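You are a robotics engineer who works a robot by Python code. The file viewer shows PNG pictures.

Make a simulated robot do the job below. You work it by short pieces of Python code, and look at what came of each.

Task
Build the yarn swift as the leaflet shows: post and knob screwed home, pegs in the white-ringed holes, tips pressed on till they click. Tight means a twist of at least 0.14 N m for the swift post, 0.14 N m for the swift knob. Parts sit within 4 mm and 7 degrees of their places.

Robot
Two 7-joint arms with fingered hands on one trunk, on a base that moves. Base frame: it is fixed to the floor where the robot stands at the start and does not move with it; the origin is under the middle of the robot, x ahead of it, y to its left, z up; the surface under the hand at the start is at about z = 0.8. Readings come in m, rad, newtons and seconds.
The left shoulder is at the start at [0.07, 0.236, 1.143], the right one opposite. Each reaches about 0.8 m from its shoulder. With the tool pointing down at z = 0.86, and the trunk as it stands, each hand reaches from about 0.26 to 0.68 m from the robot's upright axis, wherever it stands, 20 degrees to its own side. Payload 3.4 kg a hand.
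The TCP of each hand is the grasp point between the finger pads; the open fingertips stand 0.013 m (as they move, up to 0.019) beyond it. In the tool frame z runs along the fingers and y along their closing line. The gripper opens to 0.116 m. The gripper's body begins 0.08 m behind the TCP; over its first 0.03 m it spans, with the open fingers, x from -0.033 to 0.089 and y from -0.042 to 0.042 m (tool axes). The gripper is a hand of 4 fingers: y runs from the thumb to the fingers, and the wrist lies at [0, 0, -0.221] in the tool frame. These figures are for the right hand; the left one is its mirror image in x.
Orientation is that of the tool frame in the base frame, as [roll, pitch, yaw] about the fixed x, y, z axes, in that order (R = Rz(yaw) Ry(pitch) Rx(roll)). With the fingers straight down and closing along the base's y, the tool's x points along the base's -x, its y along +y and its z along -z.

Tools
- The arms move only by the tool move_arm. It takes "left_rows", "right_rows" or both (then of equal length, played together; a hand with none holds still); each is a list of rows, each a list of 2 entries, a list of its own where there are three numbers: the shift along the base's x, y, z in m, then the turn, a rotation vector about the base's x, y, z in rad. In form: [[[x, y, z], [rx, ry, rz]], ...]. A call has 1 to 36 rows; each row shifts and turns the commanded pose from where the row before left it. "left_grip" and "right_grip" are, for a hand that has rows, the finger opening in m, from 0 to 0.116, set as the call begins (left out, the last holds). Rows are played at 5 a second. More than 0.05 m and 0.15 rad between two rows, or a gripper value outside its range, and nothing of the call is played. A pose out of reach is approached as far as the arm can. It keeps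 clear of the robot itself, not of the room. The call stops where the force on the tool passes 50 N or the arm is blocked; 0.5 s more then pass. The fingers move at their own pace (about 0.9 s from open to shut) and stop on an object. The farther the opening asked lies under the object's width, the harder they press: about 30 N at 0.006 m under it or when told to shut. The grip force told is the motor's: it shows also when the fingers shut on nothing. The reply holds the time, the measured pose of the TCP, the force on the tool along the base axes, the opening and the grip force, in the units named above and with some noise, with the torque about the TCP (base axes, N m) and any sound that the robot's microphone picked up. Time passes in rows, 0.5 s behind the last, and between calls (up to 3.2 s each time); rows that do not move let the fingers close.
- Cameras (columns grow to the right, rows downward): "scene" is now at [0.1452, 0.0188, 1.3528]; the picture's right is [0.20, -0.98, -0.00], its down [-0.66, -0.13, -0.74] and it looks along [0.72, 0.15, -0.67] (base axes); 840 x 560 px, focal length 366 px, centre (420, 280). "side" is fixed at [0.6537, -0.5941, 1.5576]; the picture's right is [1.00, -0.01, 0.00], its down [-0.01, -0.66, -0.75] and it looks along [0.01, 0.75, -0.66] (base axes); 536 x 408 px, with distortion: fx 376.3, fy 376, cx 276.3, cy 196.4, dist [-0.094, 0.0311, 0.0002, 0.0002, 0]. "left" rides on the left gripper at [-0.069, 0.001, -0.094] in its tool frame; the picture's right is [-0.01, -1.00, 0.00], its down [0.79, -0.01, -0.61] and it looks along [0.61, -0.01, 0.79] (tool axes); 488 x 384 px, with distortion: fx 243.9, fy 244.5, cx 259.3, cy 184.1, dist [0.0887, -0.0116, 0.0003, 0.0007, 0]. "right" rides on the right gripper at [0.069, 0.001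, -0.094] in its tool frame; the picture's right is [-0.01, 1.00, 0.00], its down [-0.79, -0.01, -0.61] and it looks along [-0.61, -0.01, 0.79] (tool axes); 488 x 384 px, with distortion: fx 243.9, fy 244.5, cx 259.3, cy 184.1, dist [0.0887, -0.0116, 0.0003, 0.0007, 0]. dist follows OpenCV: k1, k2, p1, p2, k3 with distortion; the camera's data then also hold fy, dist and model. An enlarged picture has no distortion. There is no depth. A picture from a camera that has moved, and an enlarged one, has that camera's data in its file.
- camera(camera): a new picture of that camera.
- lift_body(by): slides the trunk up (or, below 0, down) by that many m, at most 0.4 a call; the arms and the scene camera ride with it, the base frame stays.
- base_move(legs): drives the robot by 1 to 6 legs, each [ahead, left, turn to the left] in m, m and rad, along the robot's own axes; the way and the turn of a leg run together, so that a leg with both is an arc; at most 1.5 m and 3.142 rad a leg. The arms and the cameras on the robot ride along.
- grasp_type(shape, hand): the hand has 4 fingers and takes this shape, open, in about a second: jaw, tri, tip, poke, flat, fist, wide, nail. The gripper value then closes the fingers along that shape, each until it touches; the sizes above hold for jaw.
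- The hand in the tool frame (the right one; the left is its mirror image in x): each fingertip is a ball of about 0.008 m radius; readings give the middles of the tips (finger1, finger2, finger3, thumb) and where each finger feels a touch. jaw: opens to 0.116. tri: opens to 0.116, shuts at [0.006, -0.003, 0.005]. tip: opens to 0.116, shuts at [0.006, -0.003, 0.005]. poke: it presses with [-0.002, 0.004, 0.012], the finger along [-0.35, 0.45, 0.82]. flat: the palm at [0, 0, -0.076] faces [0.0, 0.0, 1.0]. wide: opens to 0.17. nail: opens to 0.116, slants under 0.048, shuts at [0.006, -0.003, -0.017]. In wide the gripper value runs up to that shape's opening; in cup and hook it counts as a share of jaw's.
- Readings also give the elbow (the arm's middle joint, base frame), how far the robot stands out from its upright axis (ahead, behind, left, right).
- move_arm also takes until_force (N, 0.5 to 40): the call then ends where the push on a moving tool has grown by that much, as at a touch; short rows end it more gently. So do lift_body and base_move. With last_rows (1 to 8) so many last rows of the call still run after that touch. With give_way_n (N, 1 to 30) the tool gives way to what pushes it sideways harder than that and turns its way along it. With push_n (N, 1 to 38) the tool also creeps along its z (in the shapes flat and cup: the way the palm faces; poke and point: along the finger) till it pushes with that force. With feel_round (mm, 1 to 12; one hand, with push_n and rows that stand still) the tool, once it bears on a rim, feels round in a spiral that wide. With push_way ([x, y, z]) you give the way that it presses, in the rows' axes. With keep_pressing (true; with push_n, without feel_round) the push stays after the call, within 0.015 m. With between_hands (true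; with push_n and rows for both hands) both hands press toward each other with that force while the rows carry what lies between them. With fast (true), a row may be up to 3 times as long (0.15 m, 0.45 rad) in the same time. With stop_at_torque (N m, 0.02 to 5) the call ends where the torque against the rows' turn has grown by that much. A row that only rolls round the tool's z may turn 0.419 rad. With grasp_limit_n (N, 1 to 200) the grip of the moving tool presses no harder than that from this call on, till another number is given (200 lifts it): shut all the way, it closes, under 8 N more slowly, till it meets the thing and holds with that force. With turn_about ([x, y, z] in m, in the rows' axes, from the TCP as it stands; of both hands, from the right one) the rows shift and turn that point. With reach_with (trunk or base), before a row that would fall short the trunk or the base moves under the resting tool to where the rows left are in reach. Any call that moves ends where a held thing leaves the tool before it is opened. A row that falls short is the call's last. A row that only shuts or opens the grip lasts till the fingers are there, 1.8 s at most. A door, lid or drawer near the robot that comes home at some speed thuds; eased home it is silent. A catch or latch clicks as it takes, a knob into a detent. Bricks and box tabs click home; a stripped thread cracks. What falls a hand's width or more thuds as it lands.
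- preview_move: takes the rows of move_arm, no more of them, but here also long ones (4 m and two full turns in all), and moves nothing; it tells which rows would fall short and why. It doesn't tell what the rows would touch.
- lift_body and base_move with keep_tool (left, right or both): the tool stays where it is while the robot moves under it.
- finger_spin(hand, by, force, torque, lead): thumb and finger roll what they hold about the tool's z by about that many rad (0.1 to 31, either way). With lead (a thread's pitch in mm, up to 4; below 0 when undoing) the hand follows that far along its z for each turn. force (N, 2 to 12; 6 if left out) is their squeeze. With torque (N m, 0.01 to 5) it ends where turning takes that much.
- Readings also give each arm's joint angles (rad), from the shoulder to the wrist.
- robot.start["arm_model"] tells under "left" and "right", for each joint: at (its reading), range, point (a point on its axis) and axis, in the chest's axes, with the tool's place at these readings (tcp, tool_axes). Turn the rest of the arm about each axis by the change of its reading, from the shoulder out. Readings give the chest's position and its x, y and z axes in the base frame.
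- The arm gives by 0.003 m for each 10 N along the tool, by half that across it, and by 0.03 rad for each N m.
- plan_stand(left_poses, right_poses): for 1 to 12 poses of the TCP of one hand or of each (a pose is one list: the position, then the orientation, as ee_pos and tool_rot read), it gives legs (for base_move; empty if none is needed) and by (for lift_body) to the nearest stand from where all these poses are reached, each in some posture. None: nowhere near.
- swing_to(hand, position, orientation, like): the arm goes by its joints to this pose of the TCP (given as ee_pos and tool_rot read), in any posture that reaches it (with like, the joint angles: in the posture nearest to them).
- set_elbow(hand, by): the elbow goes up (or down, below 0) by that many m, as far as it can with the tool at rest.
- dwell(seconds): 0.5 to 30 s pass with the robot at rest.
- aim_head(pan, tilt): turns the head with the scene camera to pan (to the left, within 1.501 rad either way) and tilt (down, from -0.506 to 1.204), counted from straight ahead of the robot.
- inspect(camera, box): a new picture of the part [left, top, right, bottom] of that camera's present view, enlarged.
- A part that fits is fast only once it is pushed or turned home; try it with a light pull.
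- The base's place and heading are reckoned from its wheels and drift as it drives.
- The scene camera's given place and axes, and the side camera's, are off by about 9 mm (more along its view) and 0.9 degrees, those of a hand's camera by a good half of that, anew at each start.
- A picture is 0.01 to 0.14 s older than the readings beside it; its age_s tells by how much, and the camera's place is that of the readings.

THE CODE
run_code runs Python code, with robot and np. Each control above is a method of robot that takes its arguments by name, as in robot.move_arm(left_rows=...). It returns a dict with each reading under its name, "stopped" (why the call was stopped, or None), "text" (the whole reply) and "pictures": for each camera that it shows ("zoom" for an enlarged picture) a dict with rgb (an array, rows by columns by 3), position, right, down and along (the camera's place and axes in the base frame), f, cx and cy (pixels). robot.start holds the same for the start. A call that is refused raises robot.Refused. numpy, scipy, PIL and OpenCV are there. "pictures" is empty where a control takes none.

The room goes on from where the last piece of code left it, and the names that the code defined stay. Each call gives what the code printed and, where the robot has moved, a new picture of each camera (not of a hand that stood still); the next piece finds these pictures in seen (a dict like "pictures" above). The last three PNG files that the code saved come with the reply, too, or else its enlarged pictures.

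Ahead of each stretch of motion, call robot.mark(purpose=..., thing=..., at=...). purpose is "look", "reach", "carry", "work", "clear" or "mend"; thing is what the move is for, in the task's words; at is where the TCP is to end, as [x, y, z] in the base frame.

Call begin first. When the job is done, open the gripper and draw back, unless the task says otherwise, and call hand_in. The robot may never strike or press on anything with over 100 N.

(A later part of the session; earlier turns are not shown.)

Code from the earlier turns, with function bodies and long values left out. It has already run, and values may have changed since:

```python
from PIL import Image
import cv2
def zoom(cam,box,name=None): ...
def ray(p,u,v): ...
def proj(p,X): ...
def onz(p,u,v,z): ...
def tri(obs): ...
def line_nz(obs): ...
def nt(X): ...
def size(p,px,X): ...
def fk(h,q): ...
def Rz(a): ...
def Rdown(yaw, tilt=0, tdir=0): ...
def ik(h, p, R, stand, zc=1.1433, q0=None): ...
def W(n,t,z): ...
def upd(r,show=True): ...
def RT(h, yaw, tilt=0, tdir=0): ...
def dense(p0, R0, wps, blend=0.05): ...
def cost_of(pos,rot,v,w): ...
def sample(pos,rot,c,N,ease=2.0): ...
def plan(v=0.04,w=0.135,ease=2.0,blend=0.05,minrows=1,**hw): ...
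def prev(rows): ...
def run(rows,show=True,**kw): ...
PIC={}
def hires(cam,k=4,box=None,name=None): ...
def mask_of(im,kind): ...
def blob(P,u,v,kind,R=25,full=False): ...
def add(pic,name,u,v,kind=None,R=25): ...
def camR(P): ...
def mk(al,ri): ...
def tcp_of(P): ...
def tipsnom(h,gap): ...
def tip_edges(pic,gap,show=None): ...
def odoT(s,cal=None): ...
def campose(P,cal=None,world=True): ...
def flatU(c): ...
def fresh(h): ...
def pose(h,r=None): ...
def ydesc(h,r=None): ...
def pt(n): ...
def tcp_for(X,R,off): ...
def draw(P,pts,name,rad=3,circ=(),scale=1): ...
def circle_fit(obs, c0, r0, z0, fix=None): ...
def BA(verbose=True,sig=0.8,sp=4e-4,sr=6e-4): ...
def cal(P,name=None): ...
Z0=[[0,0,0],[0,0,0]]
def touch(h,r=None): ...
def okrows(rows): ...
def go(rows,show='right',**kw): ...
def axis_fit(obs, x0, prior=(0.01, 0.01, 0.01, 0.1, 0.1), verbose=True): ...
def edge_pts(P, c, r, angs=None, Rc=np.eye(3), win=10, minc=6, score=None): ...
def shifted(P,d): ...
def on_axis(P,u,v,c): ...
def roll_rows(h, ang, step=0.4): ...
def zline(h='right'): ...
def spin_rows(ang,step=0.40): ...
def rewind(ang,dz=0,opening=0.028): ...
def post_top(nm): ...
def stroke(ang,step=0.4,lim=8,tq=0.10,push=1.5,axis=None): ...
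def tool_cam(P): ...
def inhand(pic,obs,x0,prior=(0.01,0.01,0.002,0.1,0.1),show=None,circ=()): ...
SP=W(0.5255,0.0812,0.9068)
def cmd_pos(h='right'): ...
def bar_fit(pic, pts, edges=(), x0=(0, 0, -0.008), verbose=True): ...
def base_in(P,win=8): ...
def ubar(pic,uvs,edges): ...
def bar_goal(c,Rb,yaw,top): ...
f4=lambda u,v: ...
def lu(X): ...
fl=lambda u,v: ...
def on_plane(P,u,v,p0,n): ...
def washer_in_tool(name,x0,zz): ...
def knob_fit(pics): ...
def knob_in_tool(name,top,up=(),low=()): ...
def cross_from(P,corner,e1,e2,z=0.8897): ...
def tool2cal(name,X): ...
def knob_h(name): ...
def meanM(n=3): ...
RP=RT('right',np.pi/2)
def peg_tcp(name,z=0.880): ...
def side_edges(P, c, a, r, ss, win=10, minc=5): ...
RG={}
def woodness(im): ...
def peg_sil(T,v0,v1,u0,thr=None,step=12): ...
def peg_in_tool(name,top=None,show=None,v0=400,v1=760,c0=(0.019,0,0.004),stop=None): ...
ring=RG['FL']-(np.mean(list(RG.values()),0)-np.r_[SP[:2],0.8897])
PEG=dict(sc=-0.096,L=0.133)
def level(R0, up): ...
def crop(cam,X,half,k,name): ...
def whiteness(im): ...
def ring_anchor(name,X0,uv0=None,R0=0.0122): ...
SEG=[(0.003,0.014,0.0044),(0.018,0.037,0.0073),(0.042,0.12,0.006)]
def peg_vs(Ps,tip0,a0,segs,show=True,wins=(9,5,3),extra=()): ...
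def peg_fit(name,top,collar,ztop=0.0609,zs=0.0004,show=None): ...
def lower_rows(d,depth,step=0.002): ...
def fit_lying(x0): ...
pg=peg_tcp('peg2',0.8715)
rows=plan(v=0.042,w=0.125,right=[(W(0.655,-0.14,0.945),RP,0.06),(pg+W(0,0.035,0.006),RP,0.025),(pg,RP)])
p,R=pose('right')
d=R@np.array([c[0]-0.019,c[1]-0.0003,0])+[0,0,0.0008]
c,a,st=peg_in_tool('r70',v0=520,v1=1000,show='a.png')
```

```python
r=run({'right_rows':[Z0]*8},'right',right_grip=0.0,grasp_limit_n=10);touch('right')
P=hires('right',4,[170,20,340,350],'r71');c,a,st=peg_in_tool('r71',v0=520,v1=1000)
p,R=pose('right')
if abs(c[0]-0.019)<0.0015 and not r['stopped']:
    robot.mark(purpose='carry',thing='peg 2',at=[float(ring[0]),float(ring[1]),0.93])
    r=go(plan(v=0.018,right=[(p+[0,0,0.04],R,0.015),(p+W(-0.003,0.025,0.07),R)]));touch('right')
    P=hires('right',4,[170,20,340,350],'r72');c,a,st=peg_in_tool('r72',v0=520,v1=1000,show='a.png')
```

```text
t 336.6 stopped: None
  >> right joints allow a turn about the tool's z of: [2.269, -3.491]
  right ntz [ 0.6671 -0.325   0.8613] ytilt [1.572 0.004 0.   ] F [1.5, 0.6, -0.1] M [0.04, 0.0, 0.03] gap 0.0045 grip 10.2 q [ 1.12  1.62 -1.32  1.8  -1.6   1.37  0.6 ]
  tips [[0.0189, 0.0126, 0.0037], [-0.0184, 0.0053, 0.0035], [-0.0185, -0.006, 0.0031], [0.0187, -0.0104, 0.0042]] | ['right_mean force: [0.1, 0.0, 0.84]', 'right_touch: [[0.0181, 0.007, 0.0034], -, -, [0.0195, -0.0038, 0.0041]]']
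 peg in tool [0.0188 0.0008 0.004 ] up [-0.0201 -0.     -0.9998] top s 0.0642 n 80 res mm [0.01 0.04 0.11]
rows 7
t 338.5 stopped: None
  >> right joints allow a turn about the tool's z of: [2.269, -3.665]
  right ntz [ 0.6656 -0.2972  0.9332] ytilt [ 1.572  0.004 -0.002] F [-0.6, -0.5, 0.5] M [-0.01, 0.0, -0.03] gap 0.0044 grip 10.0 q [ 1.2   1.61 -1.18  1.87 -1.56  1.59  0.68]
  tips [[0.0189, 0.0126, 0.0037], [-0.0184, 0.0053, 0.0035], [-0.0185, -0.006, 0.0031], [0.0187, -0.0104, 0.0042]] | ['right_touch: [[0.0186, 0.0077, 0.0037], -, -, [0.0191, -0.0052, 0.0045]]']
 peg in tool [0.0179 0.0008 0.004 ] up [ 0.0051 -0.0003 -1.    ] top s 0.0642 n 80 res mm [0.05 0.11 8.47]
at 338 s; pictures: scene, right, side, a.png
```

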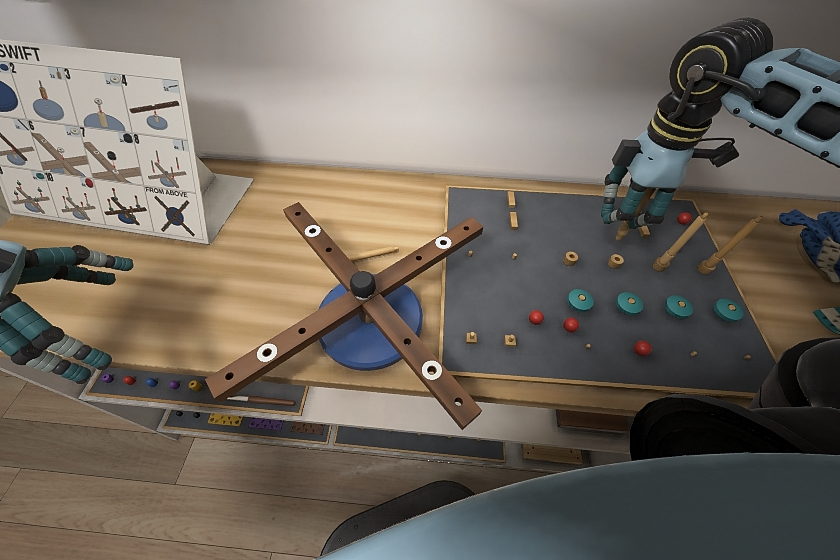

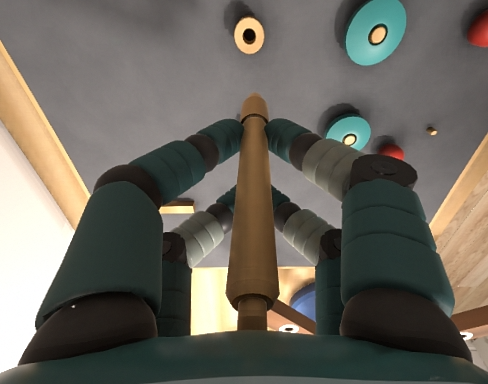

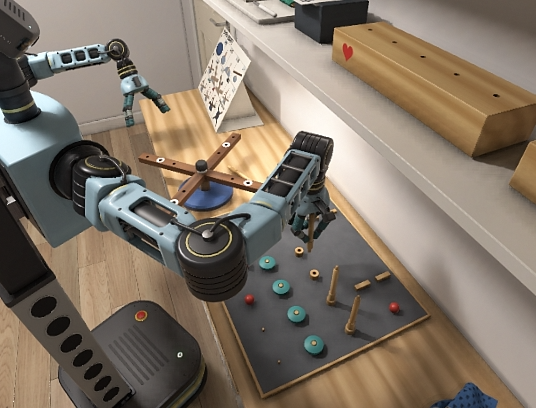

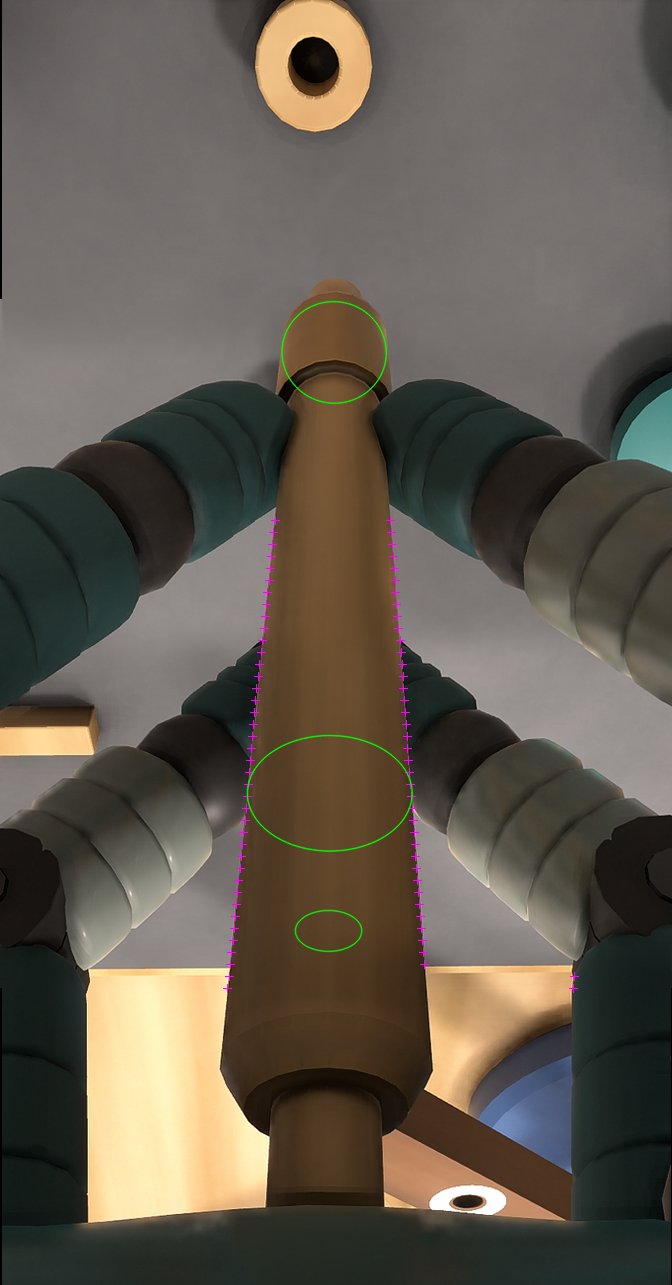

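```python
def peg_tip(c,a,ztop=-0.0802):
    tp=c+a*(ztop-c[2])/a[2];return tp-a*PEG['L'],tp
c,a,st=peg_in_tool('r72',v0=520,v1=950);tip,tp=peg_tip(c,a);print(tip,tp)
S=hires('scene',3,[190,190,510,440],'h72');S=cal('h72')
def rings(name,guess):
    S=cal(name);out={}
    for nm,X in guess.items():
        b=blob(S,*proj(S,X),'white',45);out[nm]=onz(S,*b,0.8897)
    m=np.mean(list(out.values()),0)-np.r_[SP[:2],0.8897]
    out={k:v-m for k,v in out.items()};print({k:np.round(nt(v)[:2],4).tolist() for k,v in out.items()},nt(m));return out
RG2=rings('h72',RG)
ring=RG2['FL'].copy()
RQ=level(RT('right',1.75),a)
ph=tcp_for(ring+[0,0,0.004],RQ,tip);print(nt(ph))
p,R=pose('right')
rows=plan(v=0.04,right=[(np.r_[(p+W(-0.01,0.08,0))[:2],0.962],R,0.05),(np.r_[(ph+W(0,-0.02,0))[:2],0.960],RQ,0.015),(ph,RQ)])
go(rows);touch('right')
def look_peg(tag,ring,tip,tp,cams=('left','scene')):
    hires('right',4,[170,20,340,350],'r'+tag)
    Pr,Xr=ring_anchor('r'+tag,ring)
    TI=tool2cal('r'+tag,tip)+ring-Xr;TP=tool2cal('r'+tag,tp)+ring-Xr;a0=(TP-TI)/np.linalg.norm(TP-TI);print('from right cam',nt(TI-ring),nt(a0))
    Ps=[Pr];segs=[[(0.020,0.034,0.0073),(0.075,0.115,0.006)]];ex=[]
    if 'left' in cams:
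        crop('left',ring+[0,0,0.02],(32,34),6,'l'+tag);Pl,Xl=ring_anchor('l'+tag,ring);Ps.append(Pl);segs.append([SEG[0],(0.018,0.034,0.0073)])
    if 'scene' in cams:
        crop('scene',ring+[0,0,0.02],(34,34),6,'h'+tag);Ph,Xh=ring_anchor('h'+tag,ring);Ps.append(Ph);segs.append([(0.003,0.009,0.0044),(0.017,0.024,0.0073)])
    TI2,a2=peg_vs(Ps,TI,a0,segs);print('offset',nt(TI2-ring),nt(a2));return TI2,a2
TI2,a2=look_peg('73',ring,tip,tp)
```

```text
peg in tool [0.0187 0.0009 0.004 ] up [-0.0182 -0.0023 -0.9998] top s 0.0642 n 72 res mm [0.02 0.05 0.12]
[0.0196 0.001  0.0538] [ 0.0172  0.0007 -0.0802]
{'FL': [0.6371, 0.1823], 'FR': [0.6267, -0.03], 'NL': [0.4241, 0.1927], 'NR': [0.4141, -0.0202]} [0.0008 0.0005 0.    ]
[0.6347 0.2008 0.9478]
rows 15
t 342.6 stopped: None
  >> right joints allow a turn about the tool's z of: [1.92, -4.014]
  right ntz [0.6334 0.2016 0.9478] ytilt [ 1.752 -0.002  0.017] F [1.0, 1.2, -0.5] M [-0.02, -0.01, 0.02] gap 0.0044 grip 10.1 q [ 1.5  -0.02 -1.31  0.86 -1.8   1.7   1.09]
  tips [[0.0189, 0.0126, 0.0037], [-0.0184, 0.0053, 0.0035], [-0.0185, -0.006, 0.0031], [0.019, -0.0099, 0.0034]] | ['right_touch: [[0.0173, 0.0069, 0.0043], -, -, [0.0193, -0.005, 0.0042]]']
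   r73 ring [0.6371 0.1794 0.8897] r 0.0124 inl 37 / 37
from right cam [-0.0004  0.0025  0.0035] [0.001  0.0017 1.    ]
   l73 ring [0.6391 0.1776 0.8897] r 0.0127 inl 36 / 47
   h73 ring [0.6376 0.1827 0.8897] r 0.0125 inl 42 / 42
 fit ntz [0.6369 0.1849 0.8932] tilt n,t [ 0.0027 -0.0032] +- [0.1 0.1 3.  2.2 3.4] res mm 0.44
offset [-0.0002  0.0026  0.0035] [ 0.0027 -0.0032  1.    ]
at 343 s; pictures: scene, right, side, a.png
```

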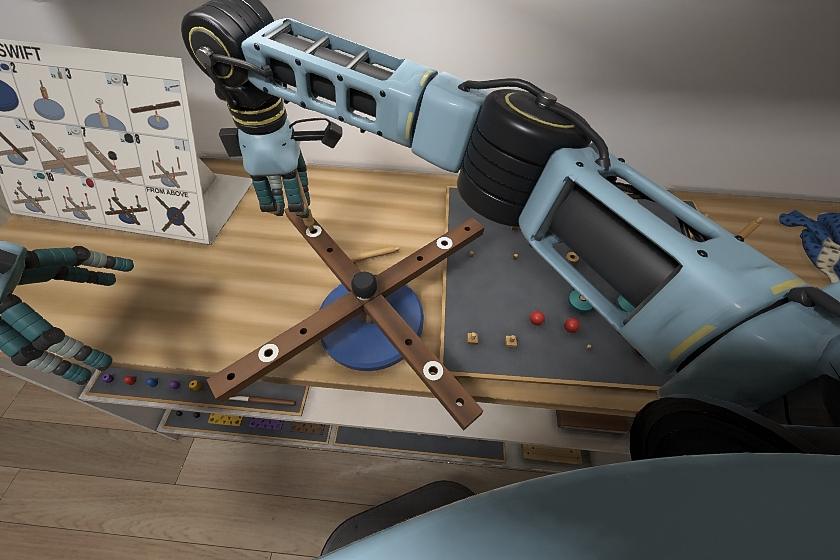

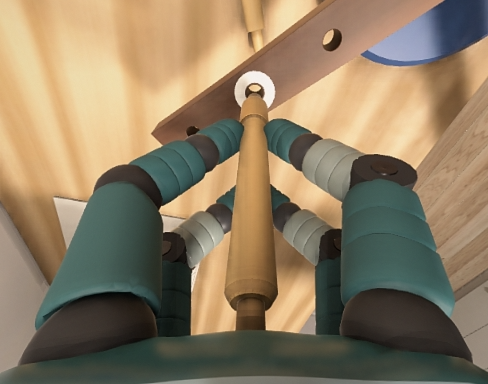

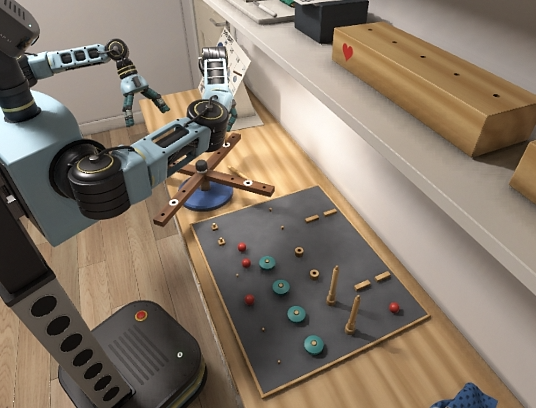

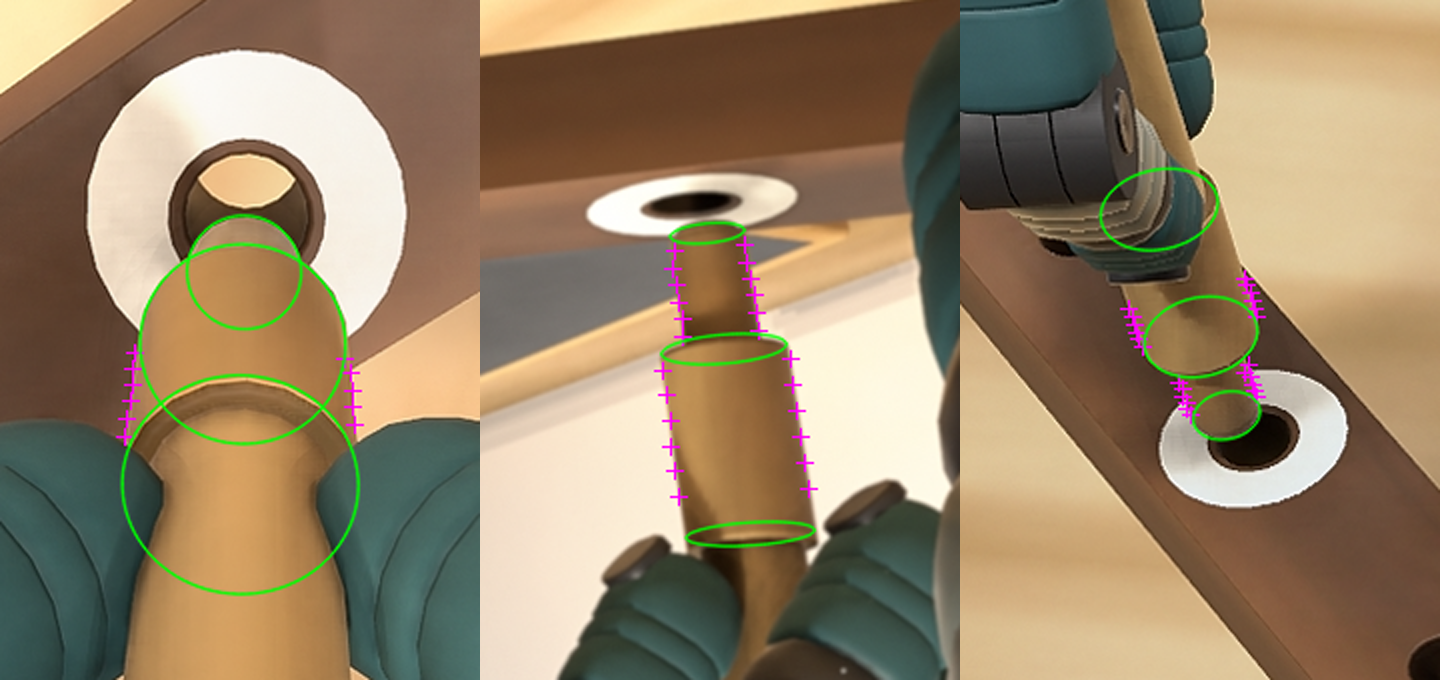

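```python
d=ring-TI2;d[2]=0
p0=pose('right')[0]
rows={'right_rows':[[list(d*0.7),[0,0,0]],[list(d*0.3+[0,0,-0.0012]),[0,0,0]]]+[[[0,0,-0.0013],[0,0,0]]]*4}
r=go(rows,until_force=2.5);touch('right')
print('sank',nt(p0-pose('right')[0]))
def view3(tag,X,k=2):
    P=hires('right',4,[190,40,320,170],'r'+tag);L=crop('left',X,(32,30),6,'l'+tag);S=crop('scene',X,(24,24),6,'h'+tag)
    ims=[cv2.resize(Q['rgb'],None,fx=600/Q['rgb'].shape[0],fy=600/Q['rgb'].shape[0],interpolation=cv2.INTER_CUBIC) for Q in (P,L,S)]
    ims[1]=ims[1][::-1,::-1];Image.fromarray(np.hstack([i[:599] for i in ims])).save('a.png')
view3('74',ring+[0,0,0.01])
```

```text
rows 6
t 344.5 stopped: None
  >> right joints allow a turn about the tool's z of: [1.92, -4.014]
  right ntz [0.6345 0.1989 0.9416] ytilt [ 1.75  -0.002  0.017] F [0.3, 0.8, 0.2] M [-0.04, 0.02, 0.02] gap 0.0044 grip 10.1 q [ 1.48 -0.   -1.31  0.88 -1.8   1.69  1.09]
  tips [[0.0189, 0.0126, 0.0037], [-0.0184, 0.0053, 0.0035], [-0.0185, -0.006, 0.0031], [0.0186, -0.0106, 0.004]] | ['right_touch: [[0.0175, 0.007, 0.0039], -, -, [0.0189, -0.0054, 0.0038]]']
sank [-0.0005  0.0018  0.0068]
at 344 s; pictures: scene, right, side
```

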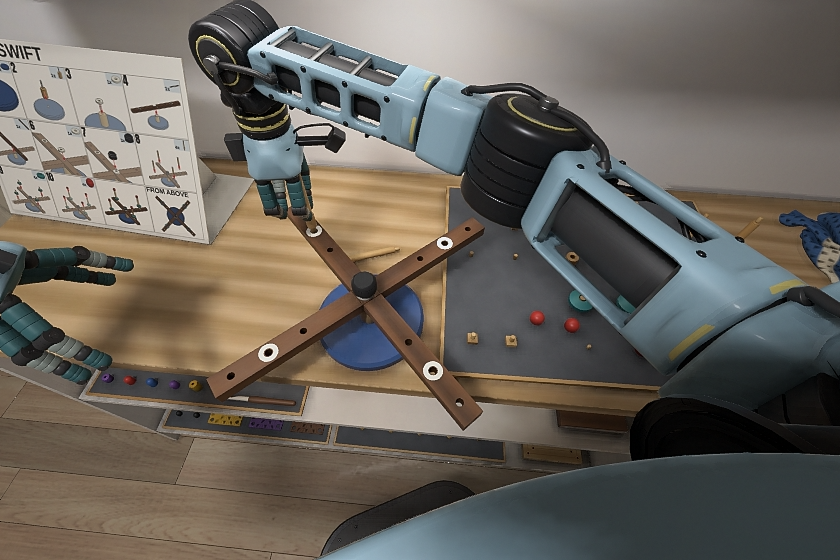

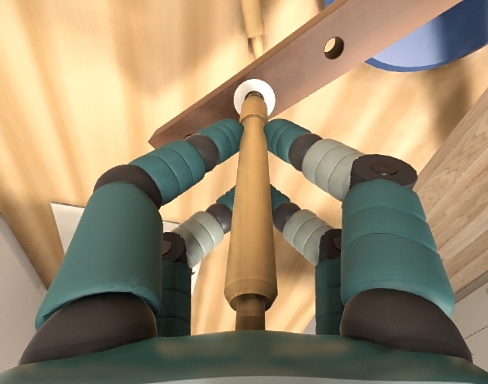

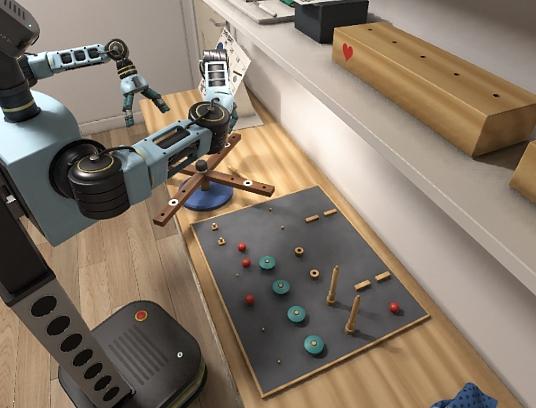

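```python
import os
print(os.path.exists('a.png'),Image.open('a.png').size)
for nm,f in (('r74','v1.png'),('l74','v2.png'),('h74','v3.png')):
    Image.fromarray(cv2.resize(PIC[nm]['rgb'],None,fx=1.6,fy=1.6,interpolation=cv2.INTER_CUBIC)).save(f)
```

```text
True (2268, 599)
at 344 s; pictures: v1.png, v2.png, v3.png
```

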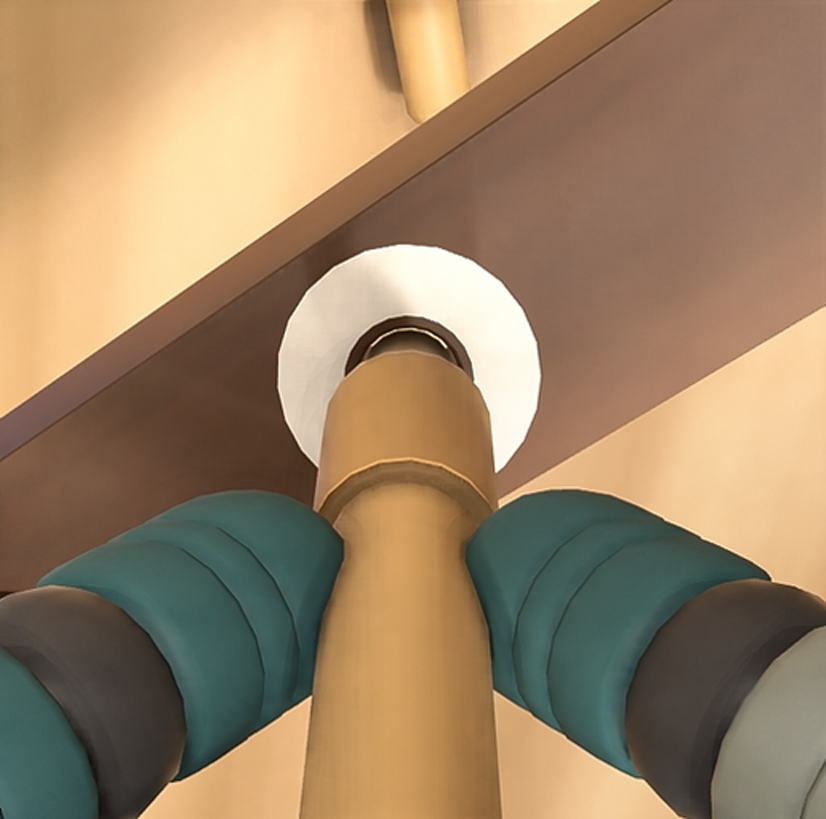

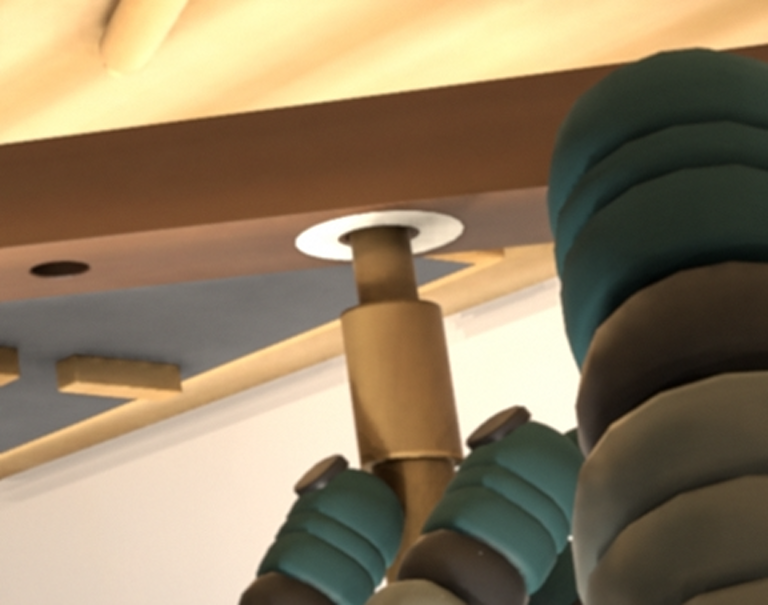

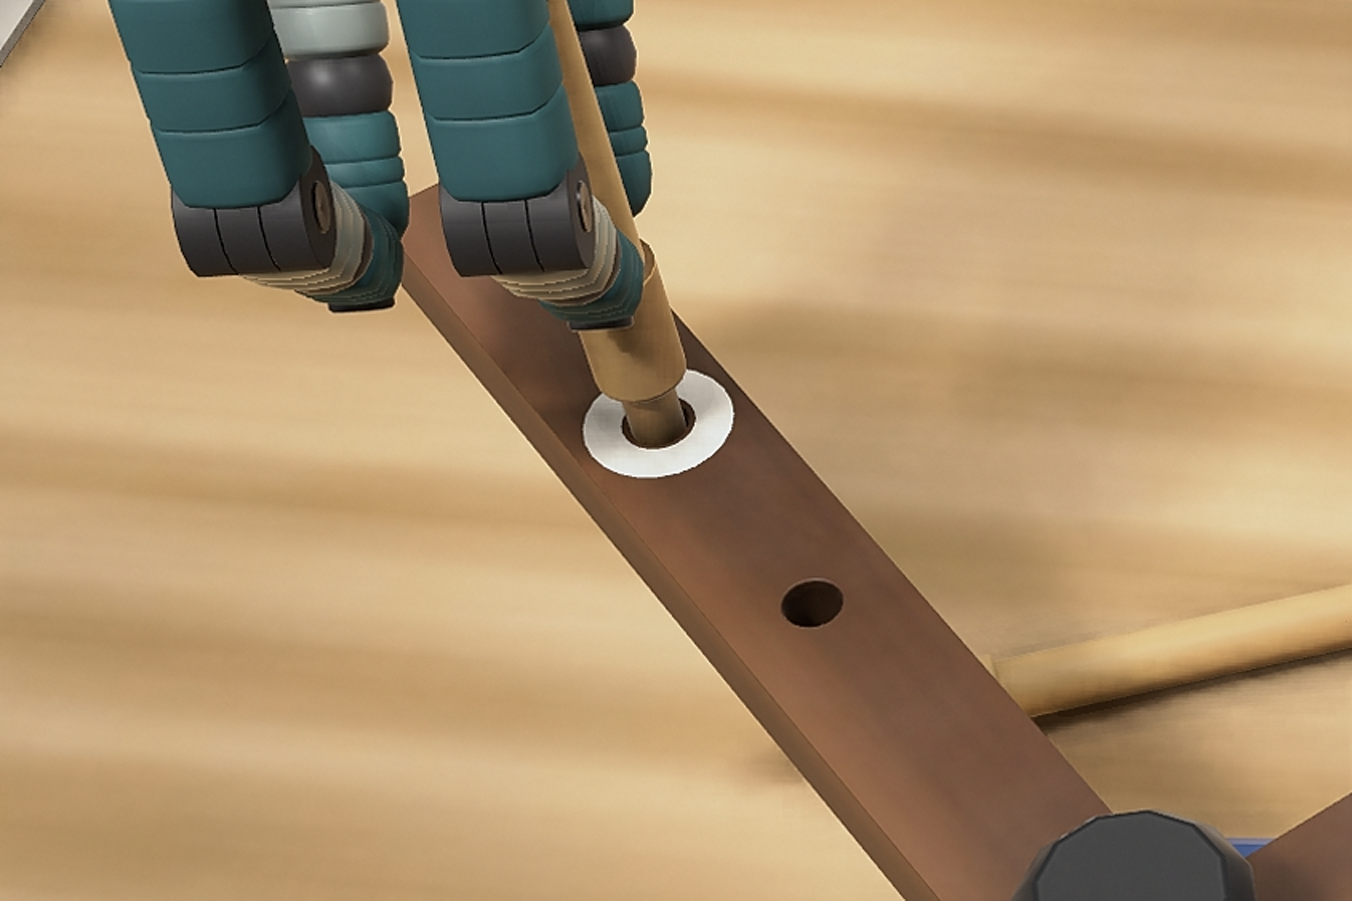

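```python
robot.mark(purpose='work',thing='peg 2',at=[float(v) for v in pose('right')[0]-[0,0,0.013]])
p0=pose('right')[0]
r=go({'right_rows':[[[0,0,-0.0015],[0,0,0]]]*13},until_force=5);touch('right')
print('sank',nt(p0-pose('right')[0]))
def view3(tag,X):
    P=hires('right',4,[190,40,320,170],'r'+tag);L=crop('left',X,(32,30),6,'l'+tag);S=crop('scene',X,(24,24),6,'h'+tag)
    S2=S['rgb'];w=S2.shape[1];S2=S2[:,w//2-260:w//2+260]
    ims=[cv2.resize(Q,None,fx=500/Q.shape[0],fy=500/Q.shape[0],interpolation=cv2.INTER_CUBIC) for Q in (P['rgb'],L['rgb'][::-1,::-1],S2)]
    Image.fromarray(np.hstack([i[:499] for i in ims])).save('a.png')
view3('75',ring+[0,0,0.01])
L=hires('left',4,[190,130,370,260],'l75w');Image.fromarray(L['rgb'][::-1,::-1]).save('b.png')
```

```text
rows 13
t 347.6 stopped: None
  >> right joints allow a turn about the tool's z of: [1.92, -4.014]
  right ntz [0.6349 0.1984 0.9197] ytilt [ 1.75  -0.004  0.017] F [0.4, 0.1, -0.2] M [-0.05, 0.06, 0.0] gap 0.0044 grip 6.6 q [ 1.45  0.   -1.33  0.89 -1.81  1.66  1.09]
  tips [[0.0189, 0.0126, 0.0037], [-0.0184, 0.0053, 0.0035], [-0.0185, -0.006, 0.0031], [0.0184, -0.0103, 0.0054]] | ['right_touch: [[0.0187, 0.0062, 0.0044], -, -, [0.0193, -0.0057, 0.0054]]']
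sank [ 0.0011 -0.0008  0.0195]
at 348 s; pictures: scene, right, side, a.png, b.png
```

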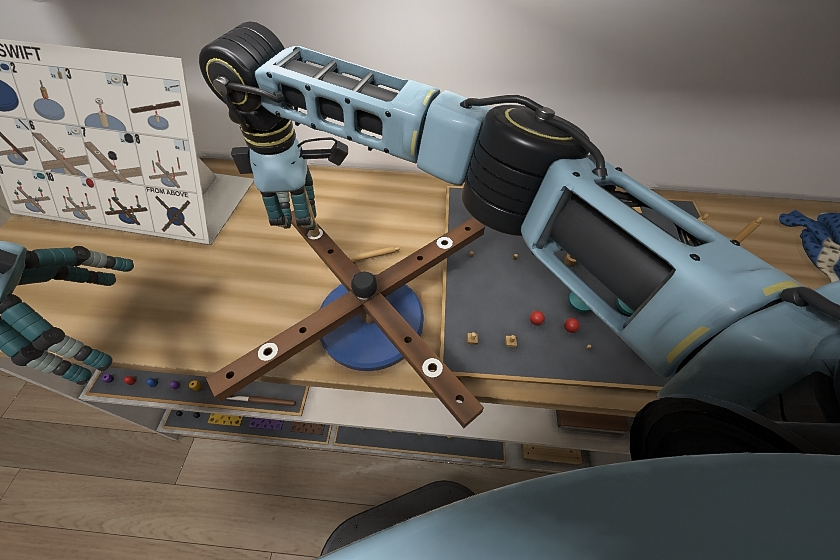

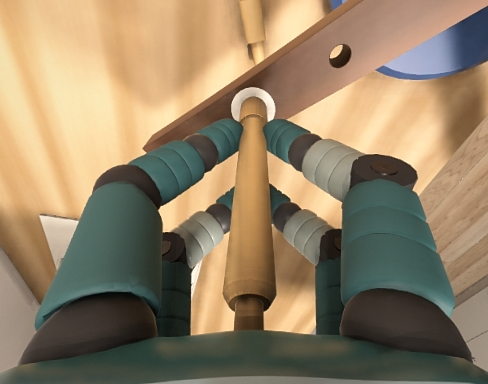

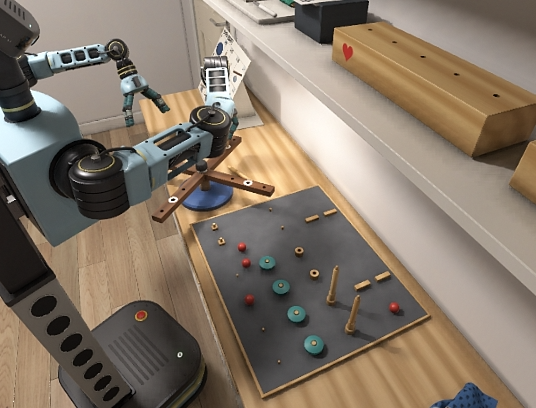

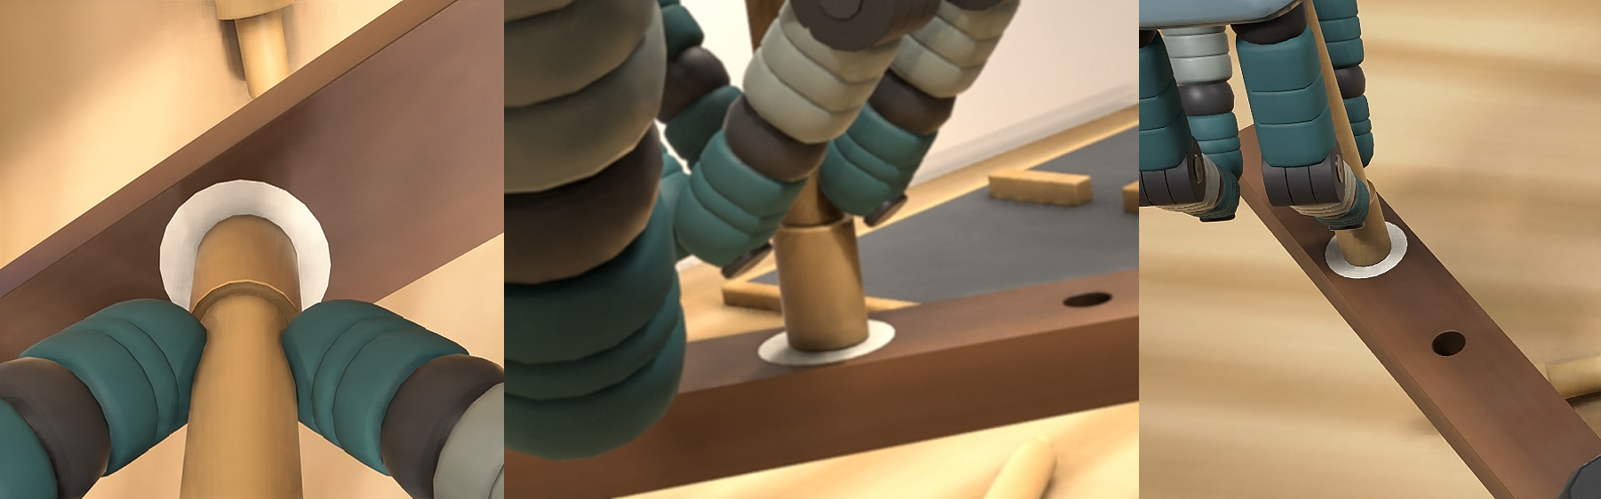

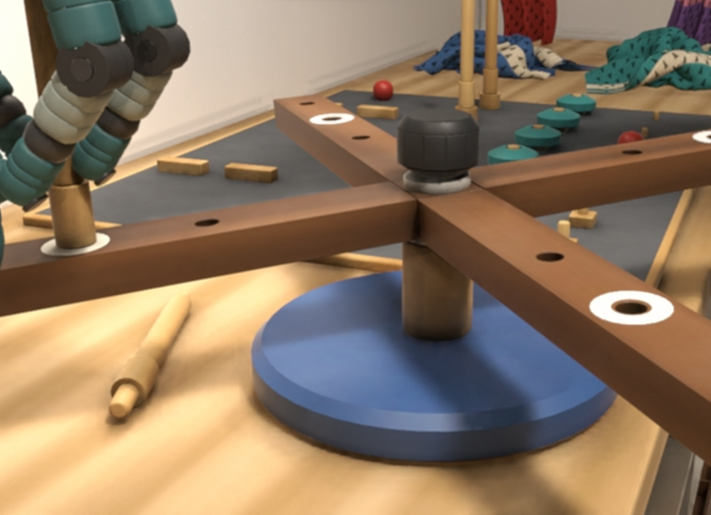

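```python
p0=pose('right')[0]
r=go({'right_rows':[[[0,0,-0.001],[0,0,0]]]*7},until_force=4);touch('right')
print('sank',nt(p0-pose('right')[0]))
view3('76',ring+[0,0,0.005])
L=hires('left',4,[190,130,370,260],'l76w');Image.fromarray(L['rgb'][::-1,::-1]).save('b.png')
```

```text
rows 7
t 349.5 stopped: stopped in row 7 (right hand): the force on the tool changed by as much as was asked; the commanded pose now lies on the row's line, as far along as the tool got
  >> right joints allow a turn about the tool's z of: [1.92, -4.014] | stopped in row 7 (right hand): the force on the tool changed by as much as was asked; the commanded pose now lies on the row's line, as far along as the tool got
  right ntz [0.6343 0.1989 0.9176] ytilt [ 1.752 -0.003  0.015] F [0.3, 0.7, 2.2] M [-0.05, 0.0, 0.04] gap 0.0043 grip 10.3 q [ 1.44  0.   -1.33  0.89 -1.81  1.66  1.09]
  tips [[0.0182, 0.0111, 0.004], [-0.0184, 0.0053, 0.0035], [-0.0187, -0.0055, 0.003], [0.0184, -0.0103, 0.0054]] | ['right_touch: [[0.0173, 0.0063, 0.0042], -, -, [0.0189, -0.006, 0.0043]]']
sank [-0.002   0.0013  0.0017]
at 349 s; pictures: scene, side, a.png, b.png
```

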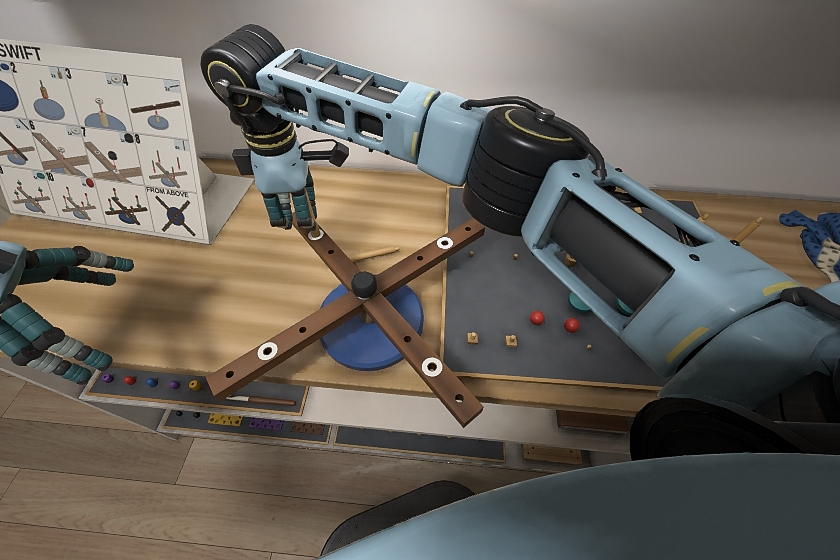

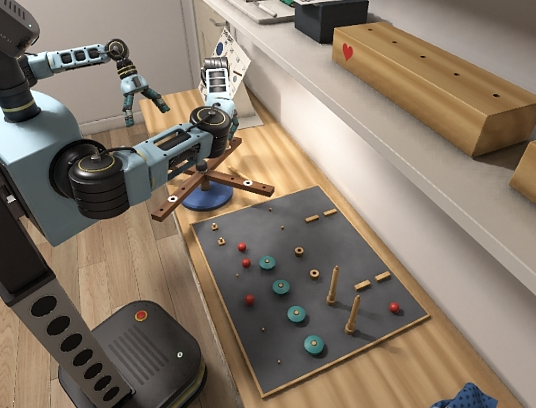

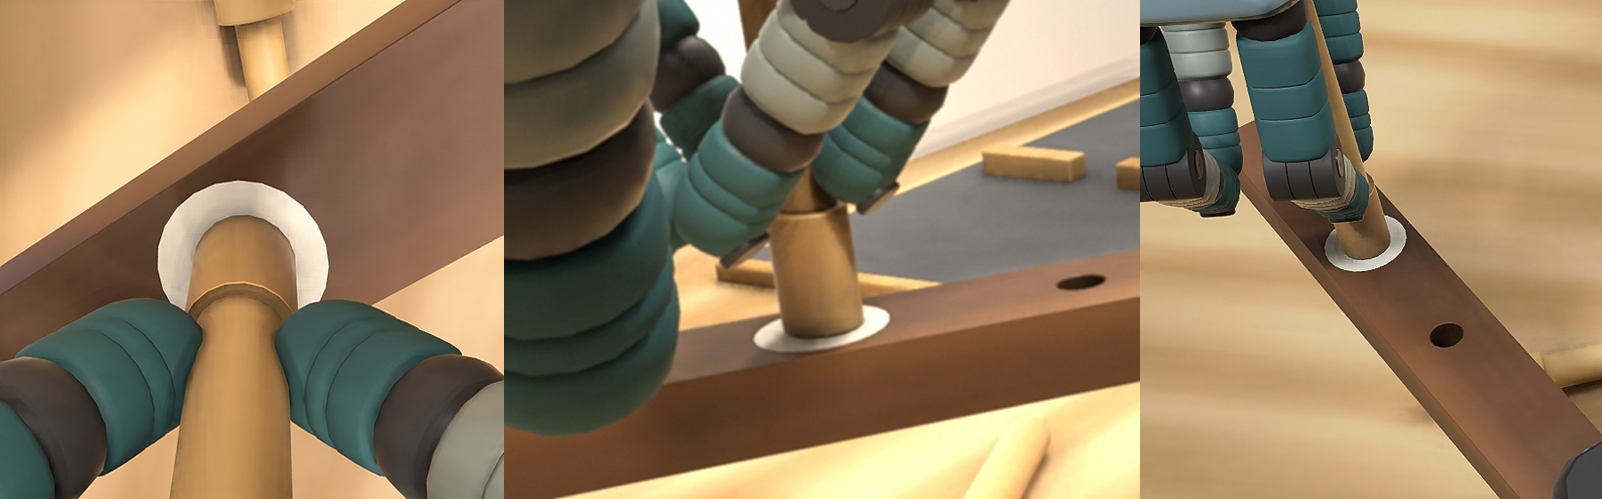

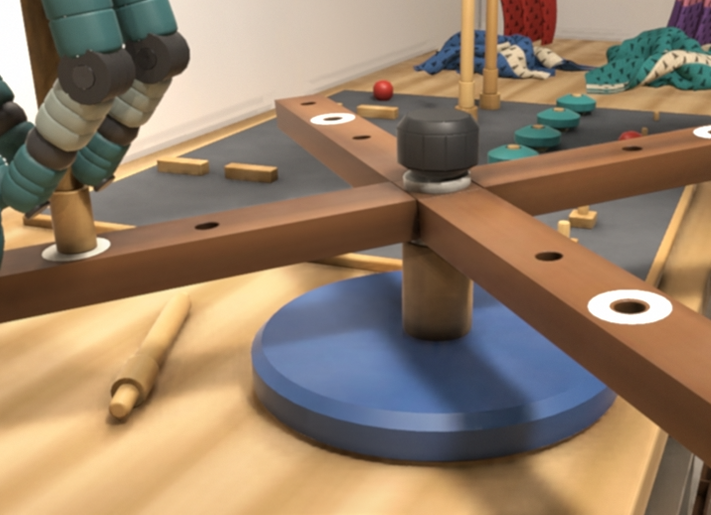

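```python
r=go({'right_rows':[[[0,0,dz],[0,0,0]] for dz in (0.002,0.004,0.004,0.003,0.002)]});touch('right')
view3('77',ring+[0,0,0.01])
L=hires('left',4,[190,130,370,260],'l77w');Image.fromarray(L['rgb'][::-1,::-1]).save('b.png')
```

```text
rows 5
t 350.9 stopped: None
  >> right joints allow a turn about the tool's z of: [1.92, -4.014]
  right ntz [0.6328 0.1983 0.9312] ytilt [ 1.75  -0.002  0.017] F [0.4, -1.0, -0.2] M [0.03, -0.01, -0.01] gap 0.0043 grip 9.8 q [ 1.47  0.   -1.32  0.9  -1.8   1.68  1.1 ]
  tips [[0.0182, 0.0111, 0.004], [-0.0184, 0.0053, 0.0035], [-0.0187, -0.0055, 0.003], [0.0184, -0.0103, 0.0054]] | ['right_touch: [[0.0189, 0.0056, 0.0046], -, -, [0.0191, -0.0055, 0.0053]]']
at 351 s; pictures: scene, right, side, a.png, b.png
```

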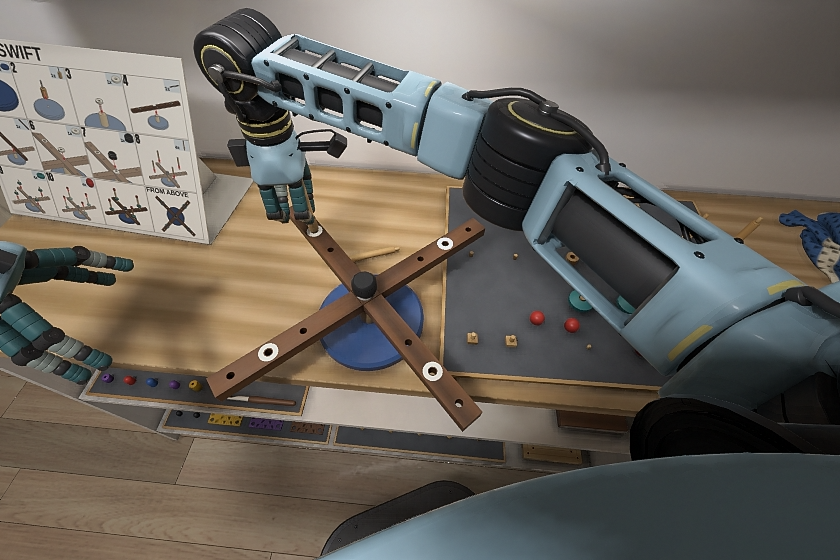

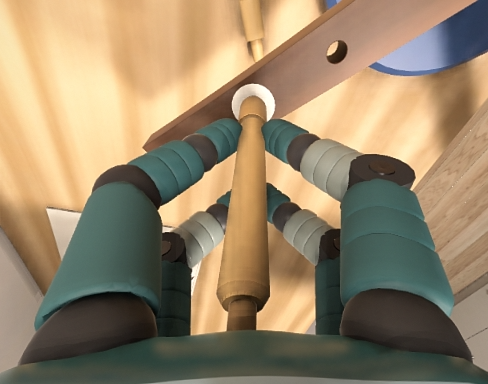

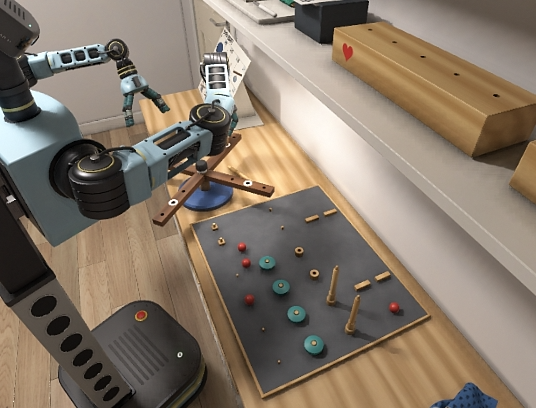

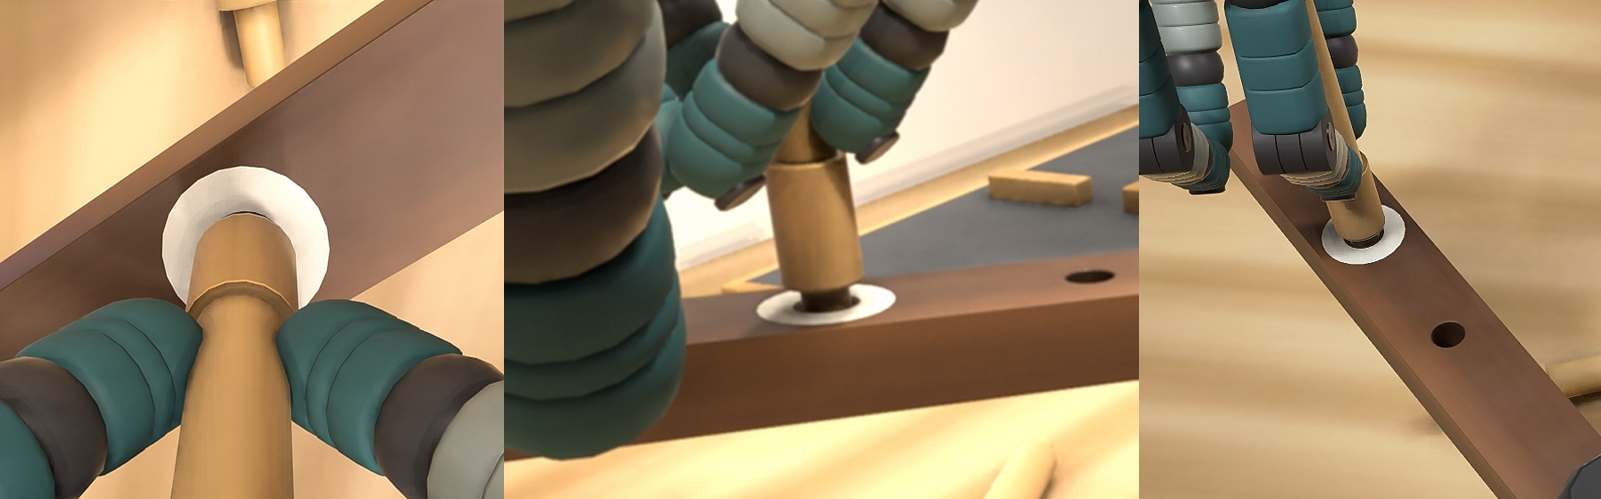

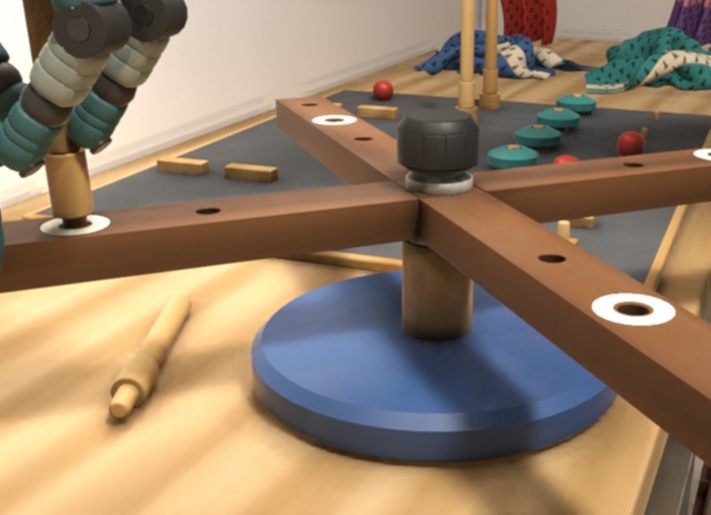

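```python
r=go({'right_rows':[[[0,0,-0.002],[0,0,0]],[[0,0,-0.0015],[0,0,0]]]})
def leave_peg(nm):
    p,R=pose('right')
    robot.mark(purpose='clear',thing=nm,at=[float(v) for v in p+R[:,0]*0.07+[0,0,0.02]])
    return run({'right_rows':[[[0,0,0.001],[0,0,0]],[[0,0,0.003],[0,0,0]]]},'right',right_grip=0.040)
leave_peg('peg 2')
view3('78',ring+[0,0,0.01])
pg=peg_tcp('peg3',0.8665);print(nt(pg))
robot.mark(purpose='reach',thing='peg 3',at=[float(pg[0]),float(pg[1]),0.862])
p,R=pose('right')
rows=plan(v=0.042,w=0.125,right=[(p+R[:,0]*0.012+[0,0,0.014],R,0.008),(p+R[:,0]*0.09+[0,0,0.018],R,0.03),(W(0.655,-0.16,0.94),RP,0.06),(pg+W(0,0.045,0.005),RP,0.025),(pg,RP)])
go(rows);touch('right')
P=hires('right',4,[170,20,340,350],'r79');c,a,st=peg_in_tool('r79',v0=475,v1=900,show='b.png')
```

```text
rows 2
t 351.7 stopped: None
  >> right joints allow a turn about the tool's z of: [1.92, -4.014]
  right ntz [0.6329 0.1976 0.9269] ytilt [ 1.75  -0.002  0.017] F [0.4, 0.0, 0.1] M [-0.01, 0.0, 0.01] gap 0.0043 grip 10.0 q [ 1.46  0.   -1.32  0.9  -1.8   1.67  1.1 ]
t 352.6 stopped: None
  >> right joints allow a turn about the tool's z of: [1.92, -4.014]
  right ntz [0.6341 0.198  0.9335] ytilt [ 1.75  -0.002  0.017] F [-0.2, 0.3, 0.4] M [0.0, 0.01, 0.0] gap 0.0371 grip 0.1 q [ 1.47  0.01 -1.32  0.9  -1.8   1.68  1.1 ]
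[ 0.6664 -0.4048  0.8665]
rows 17
t 357.0 stopped: None
  >> right joints allow a turn about the tool's z of: [2.618, -3.316]
  right ntz [ 0.6677 -0.4045  0.8646] ytilt [ 1.568  0.005 -0.001] F [0.4, 0.1, -0.7] M [0.01, 0.0, 0.01] gap 0.0402 grip 0.1 q [ 1.    1.74 -1.26  1.68 -1.51  1.31  0.36]
  tips [[0.0196, 0.028, 0.0042], [-0.0192, 0.0282, 0.0039], [-0.0191, -0.0278, 0.005], [0.0192, -0.0278, 0.0051]] | []
 peg in tool [0.0189 0.0007 0.004 ] up [-0.0002 -0.004  -1.    ] top s 0.0642 n 72 res mm [0.   0.01 0.03]
at 357 s; pictures: scene, right, side, a.png, b.png
```

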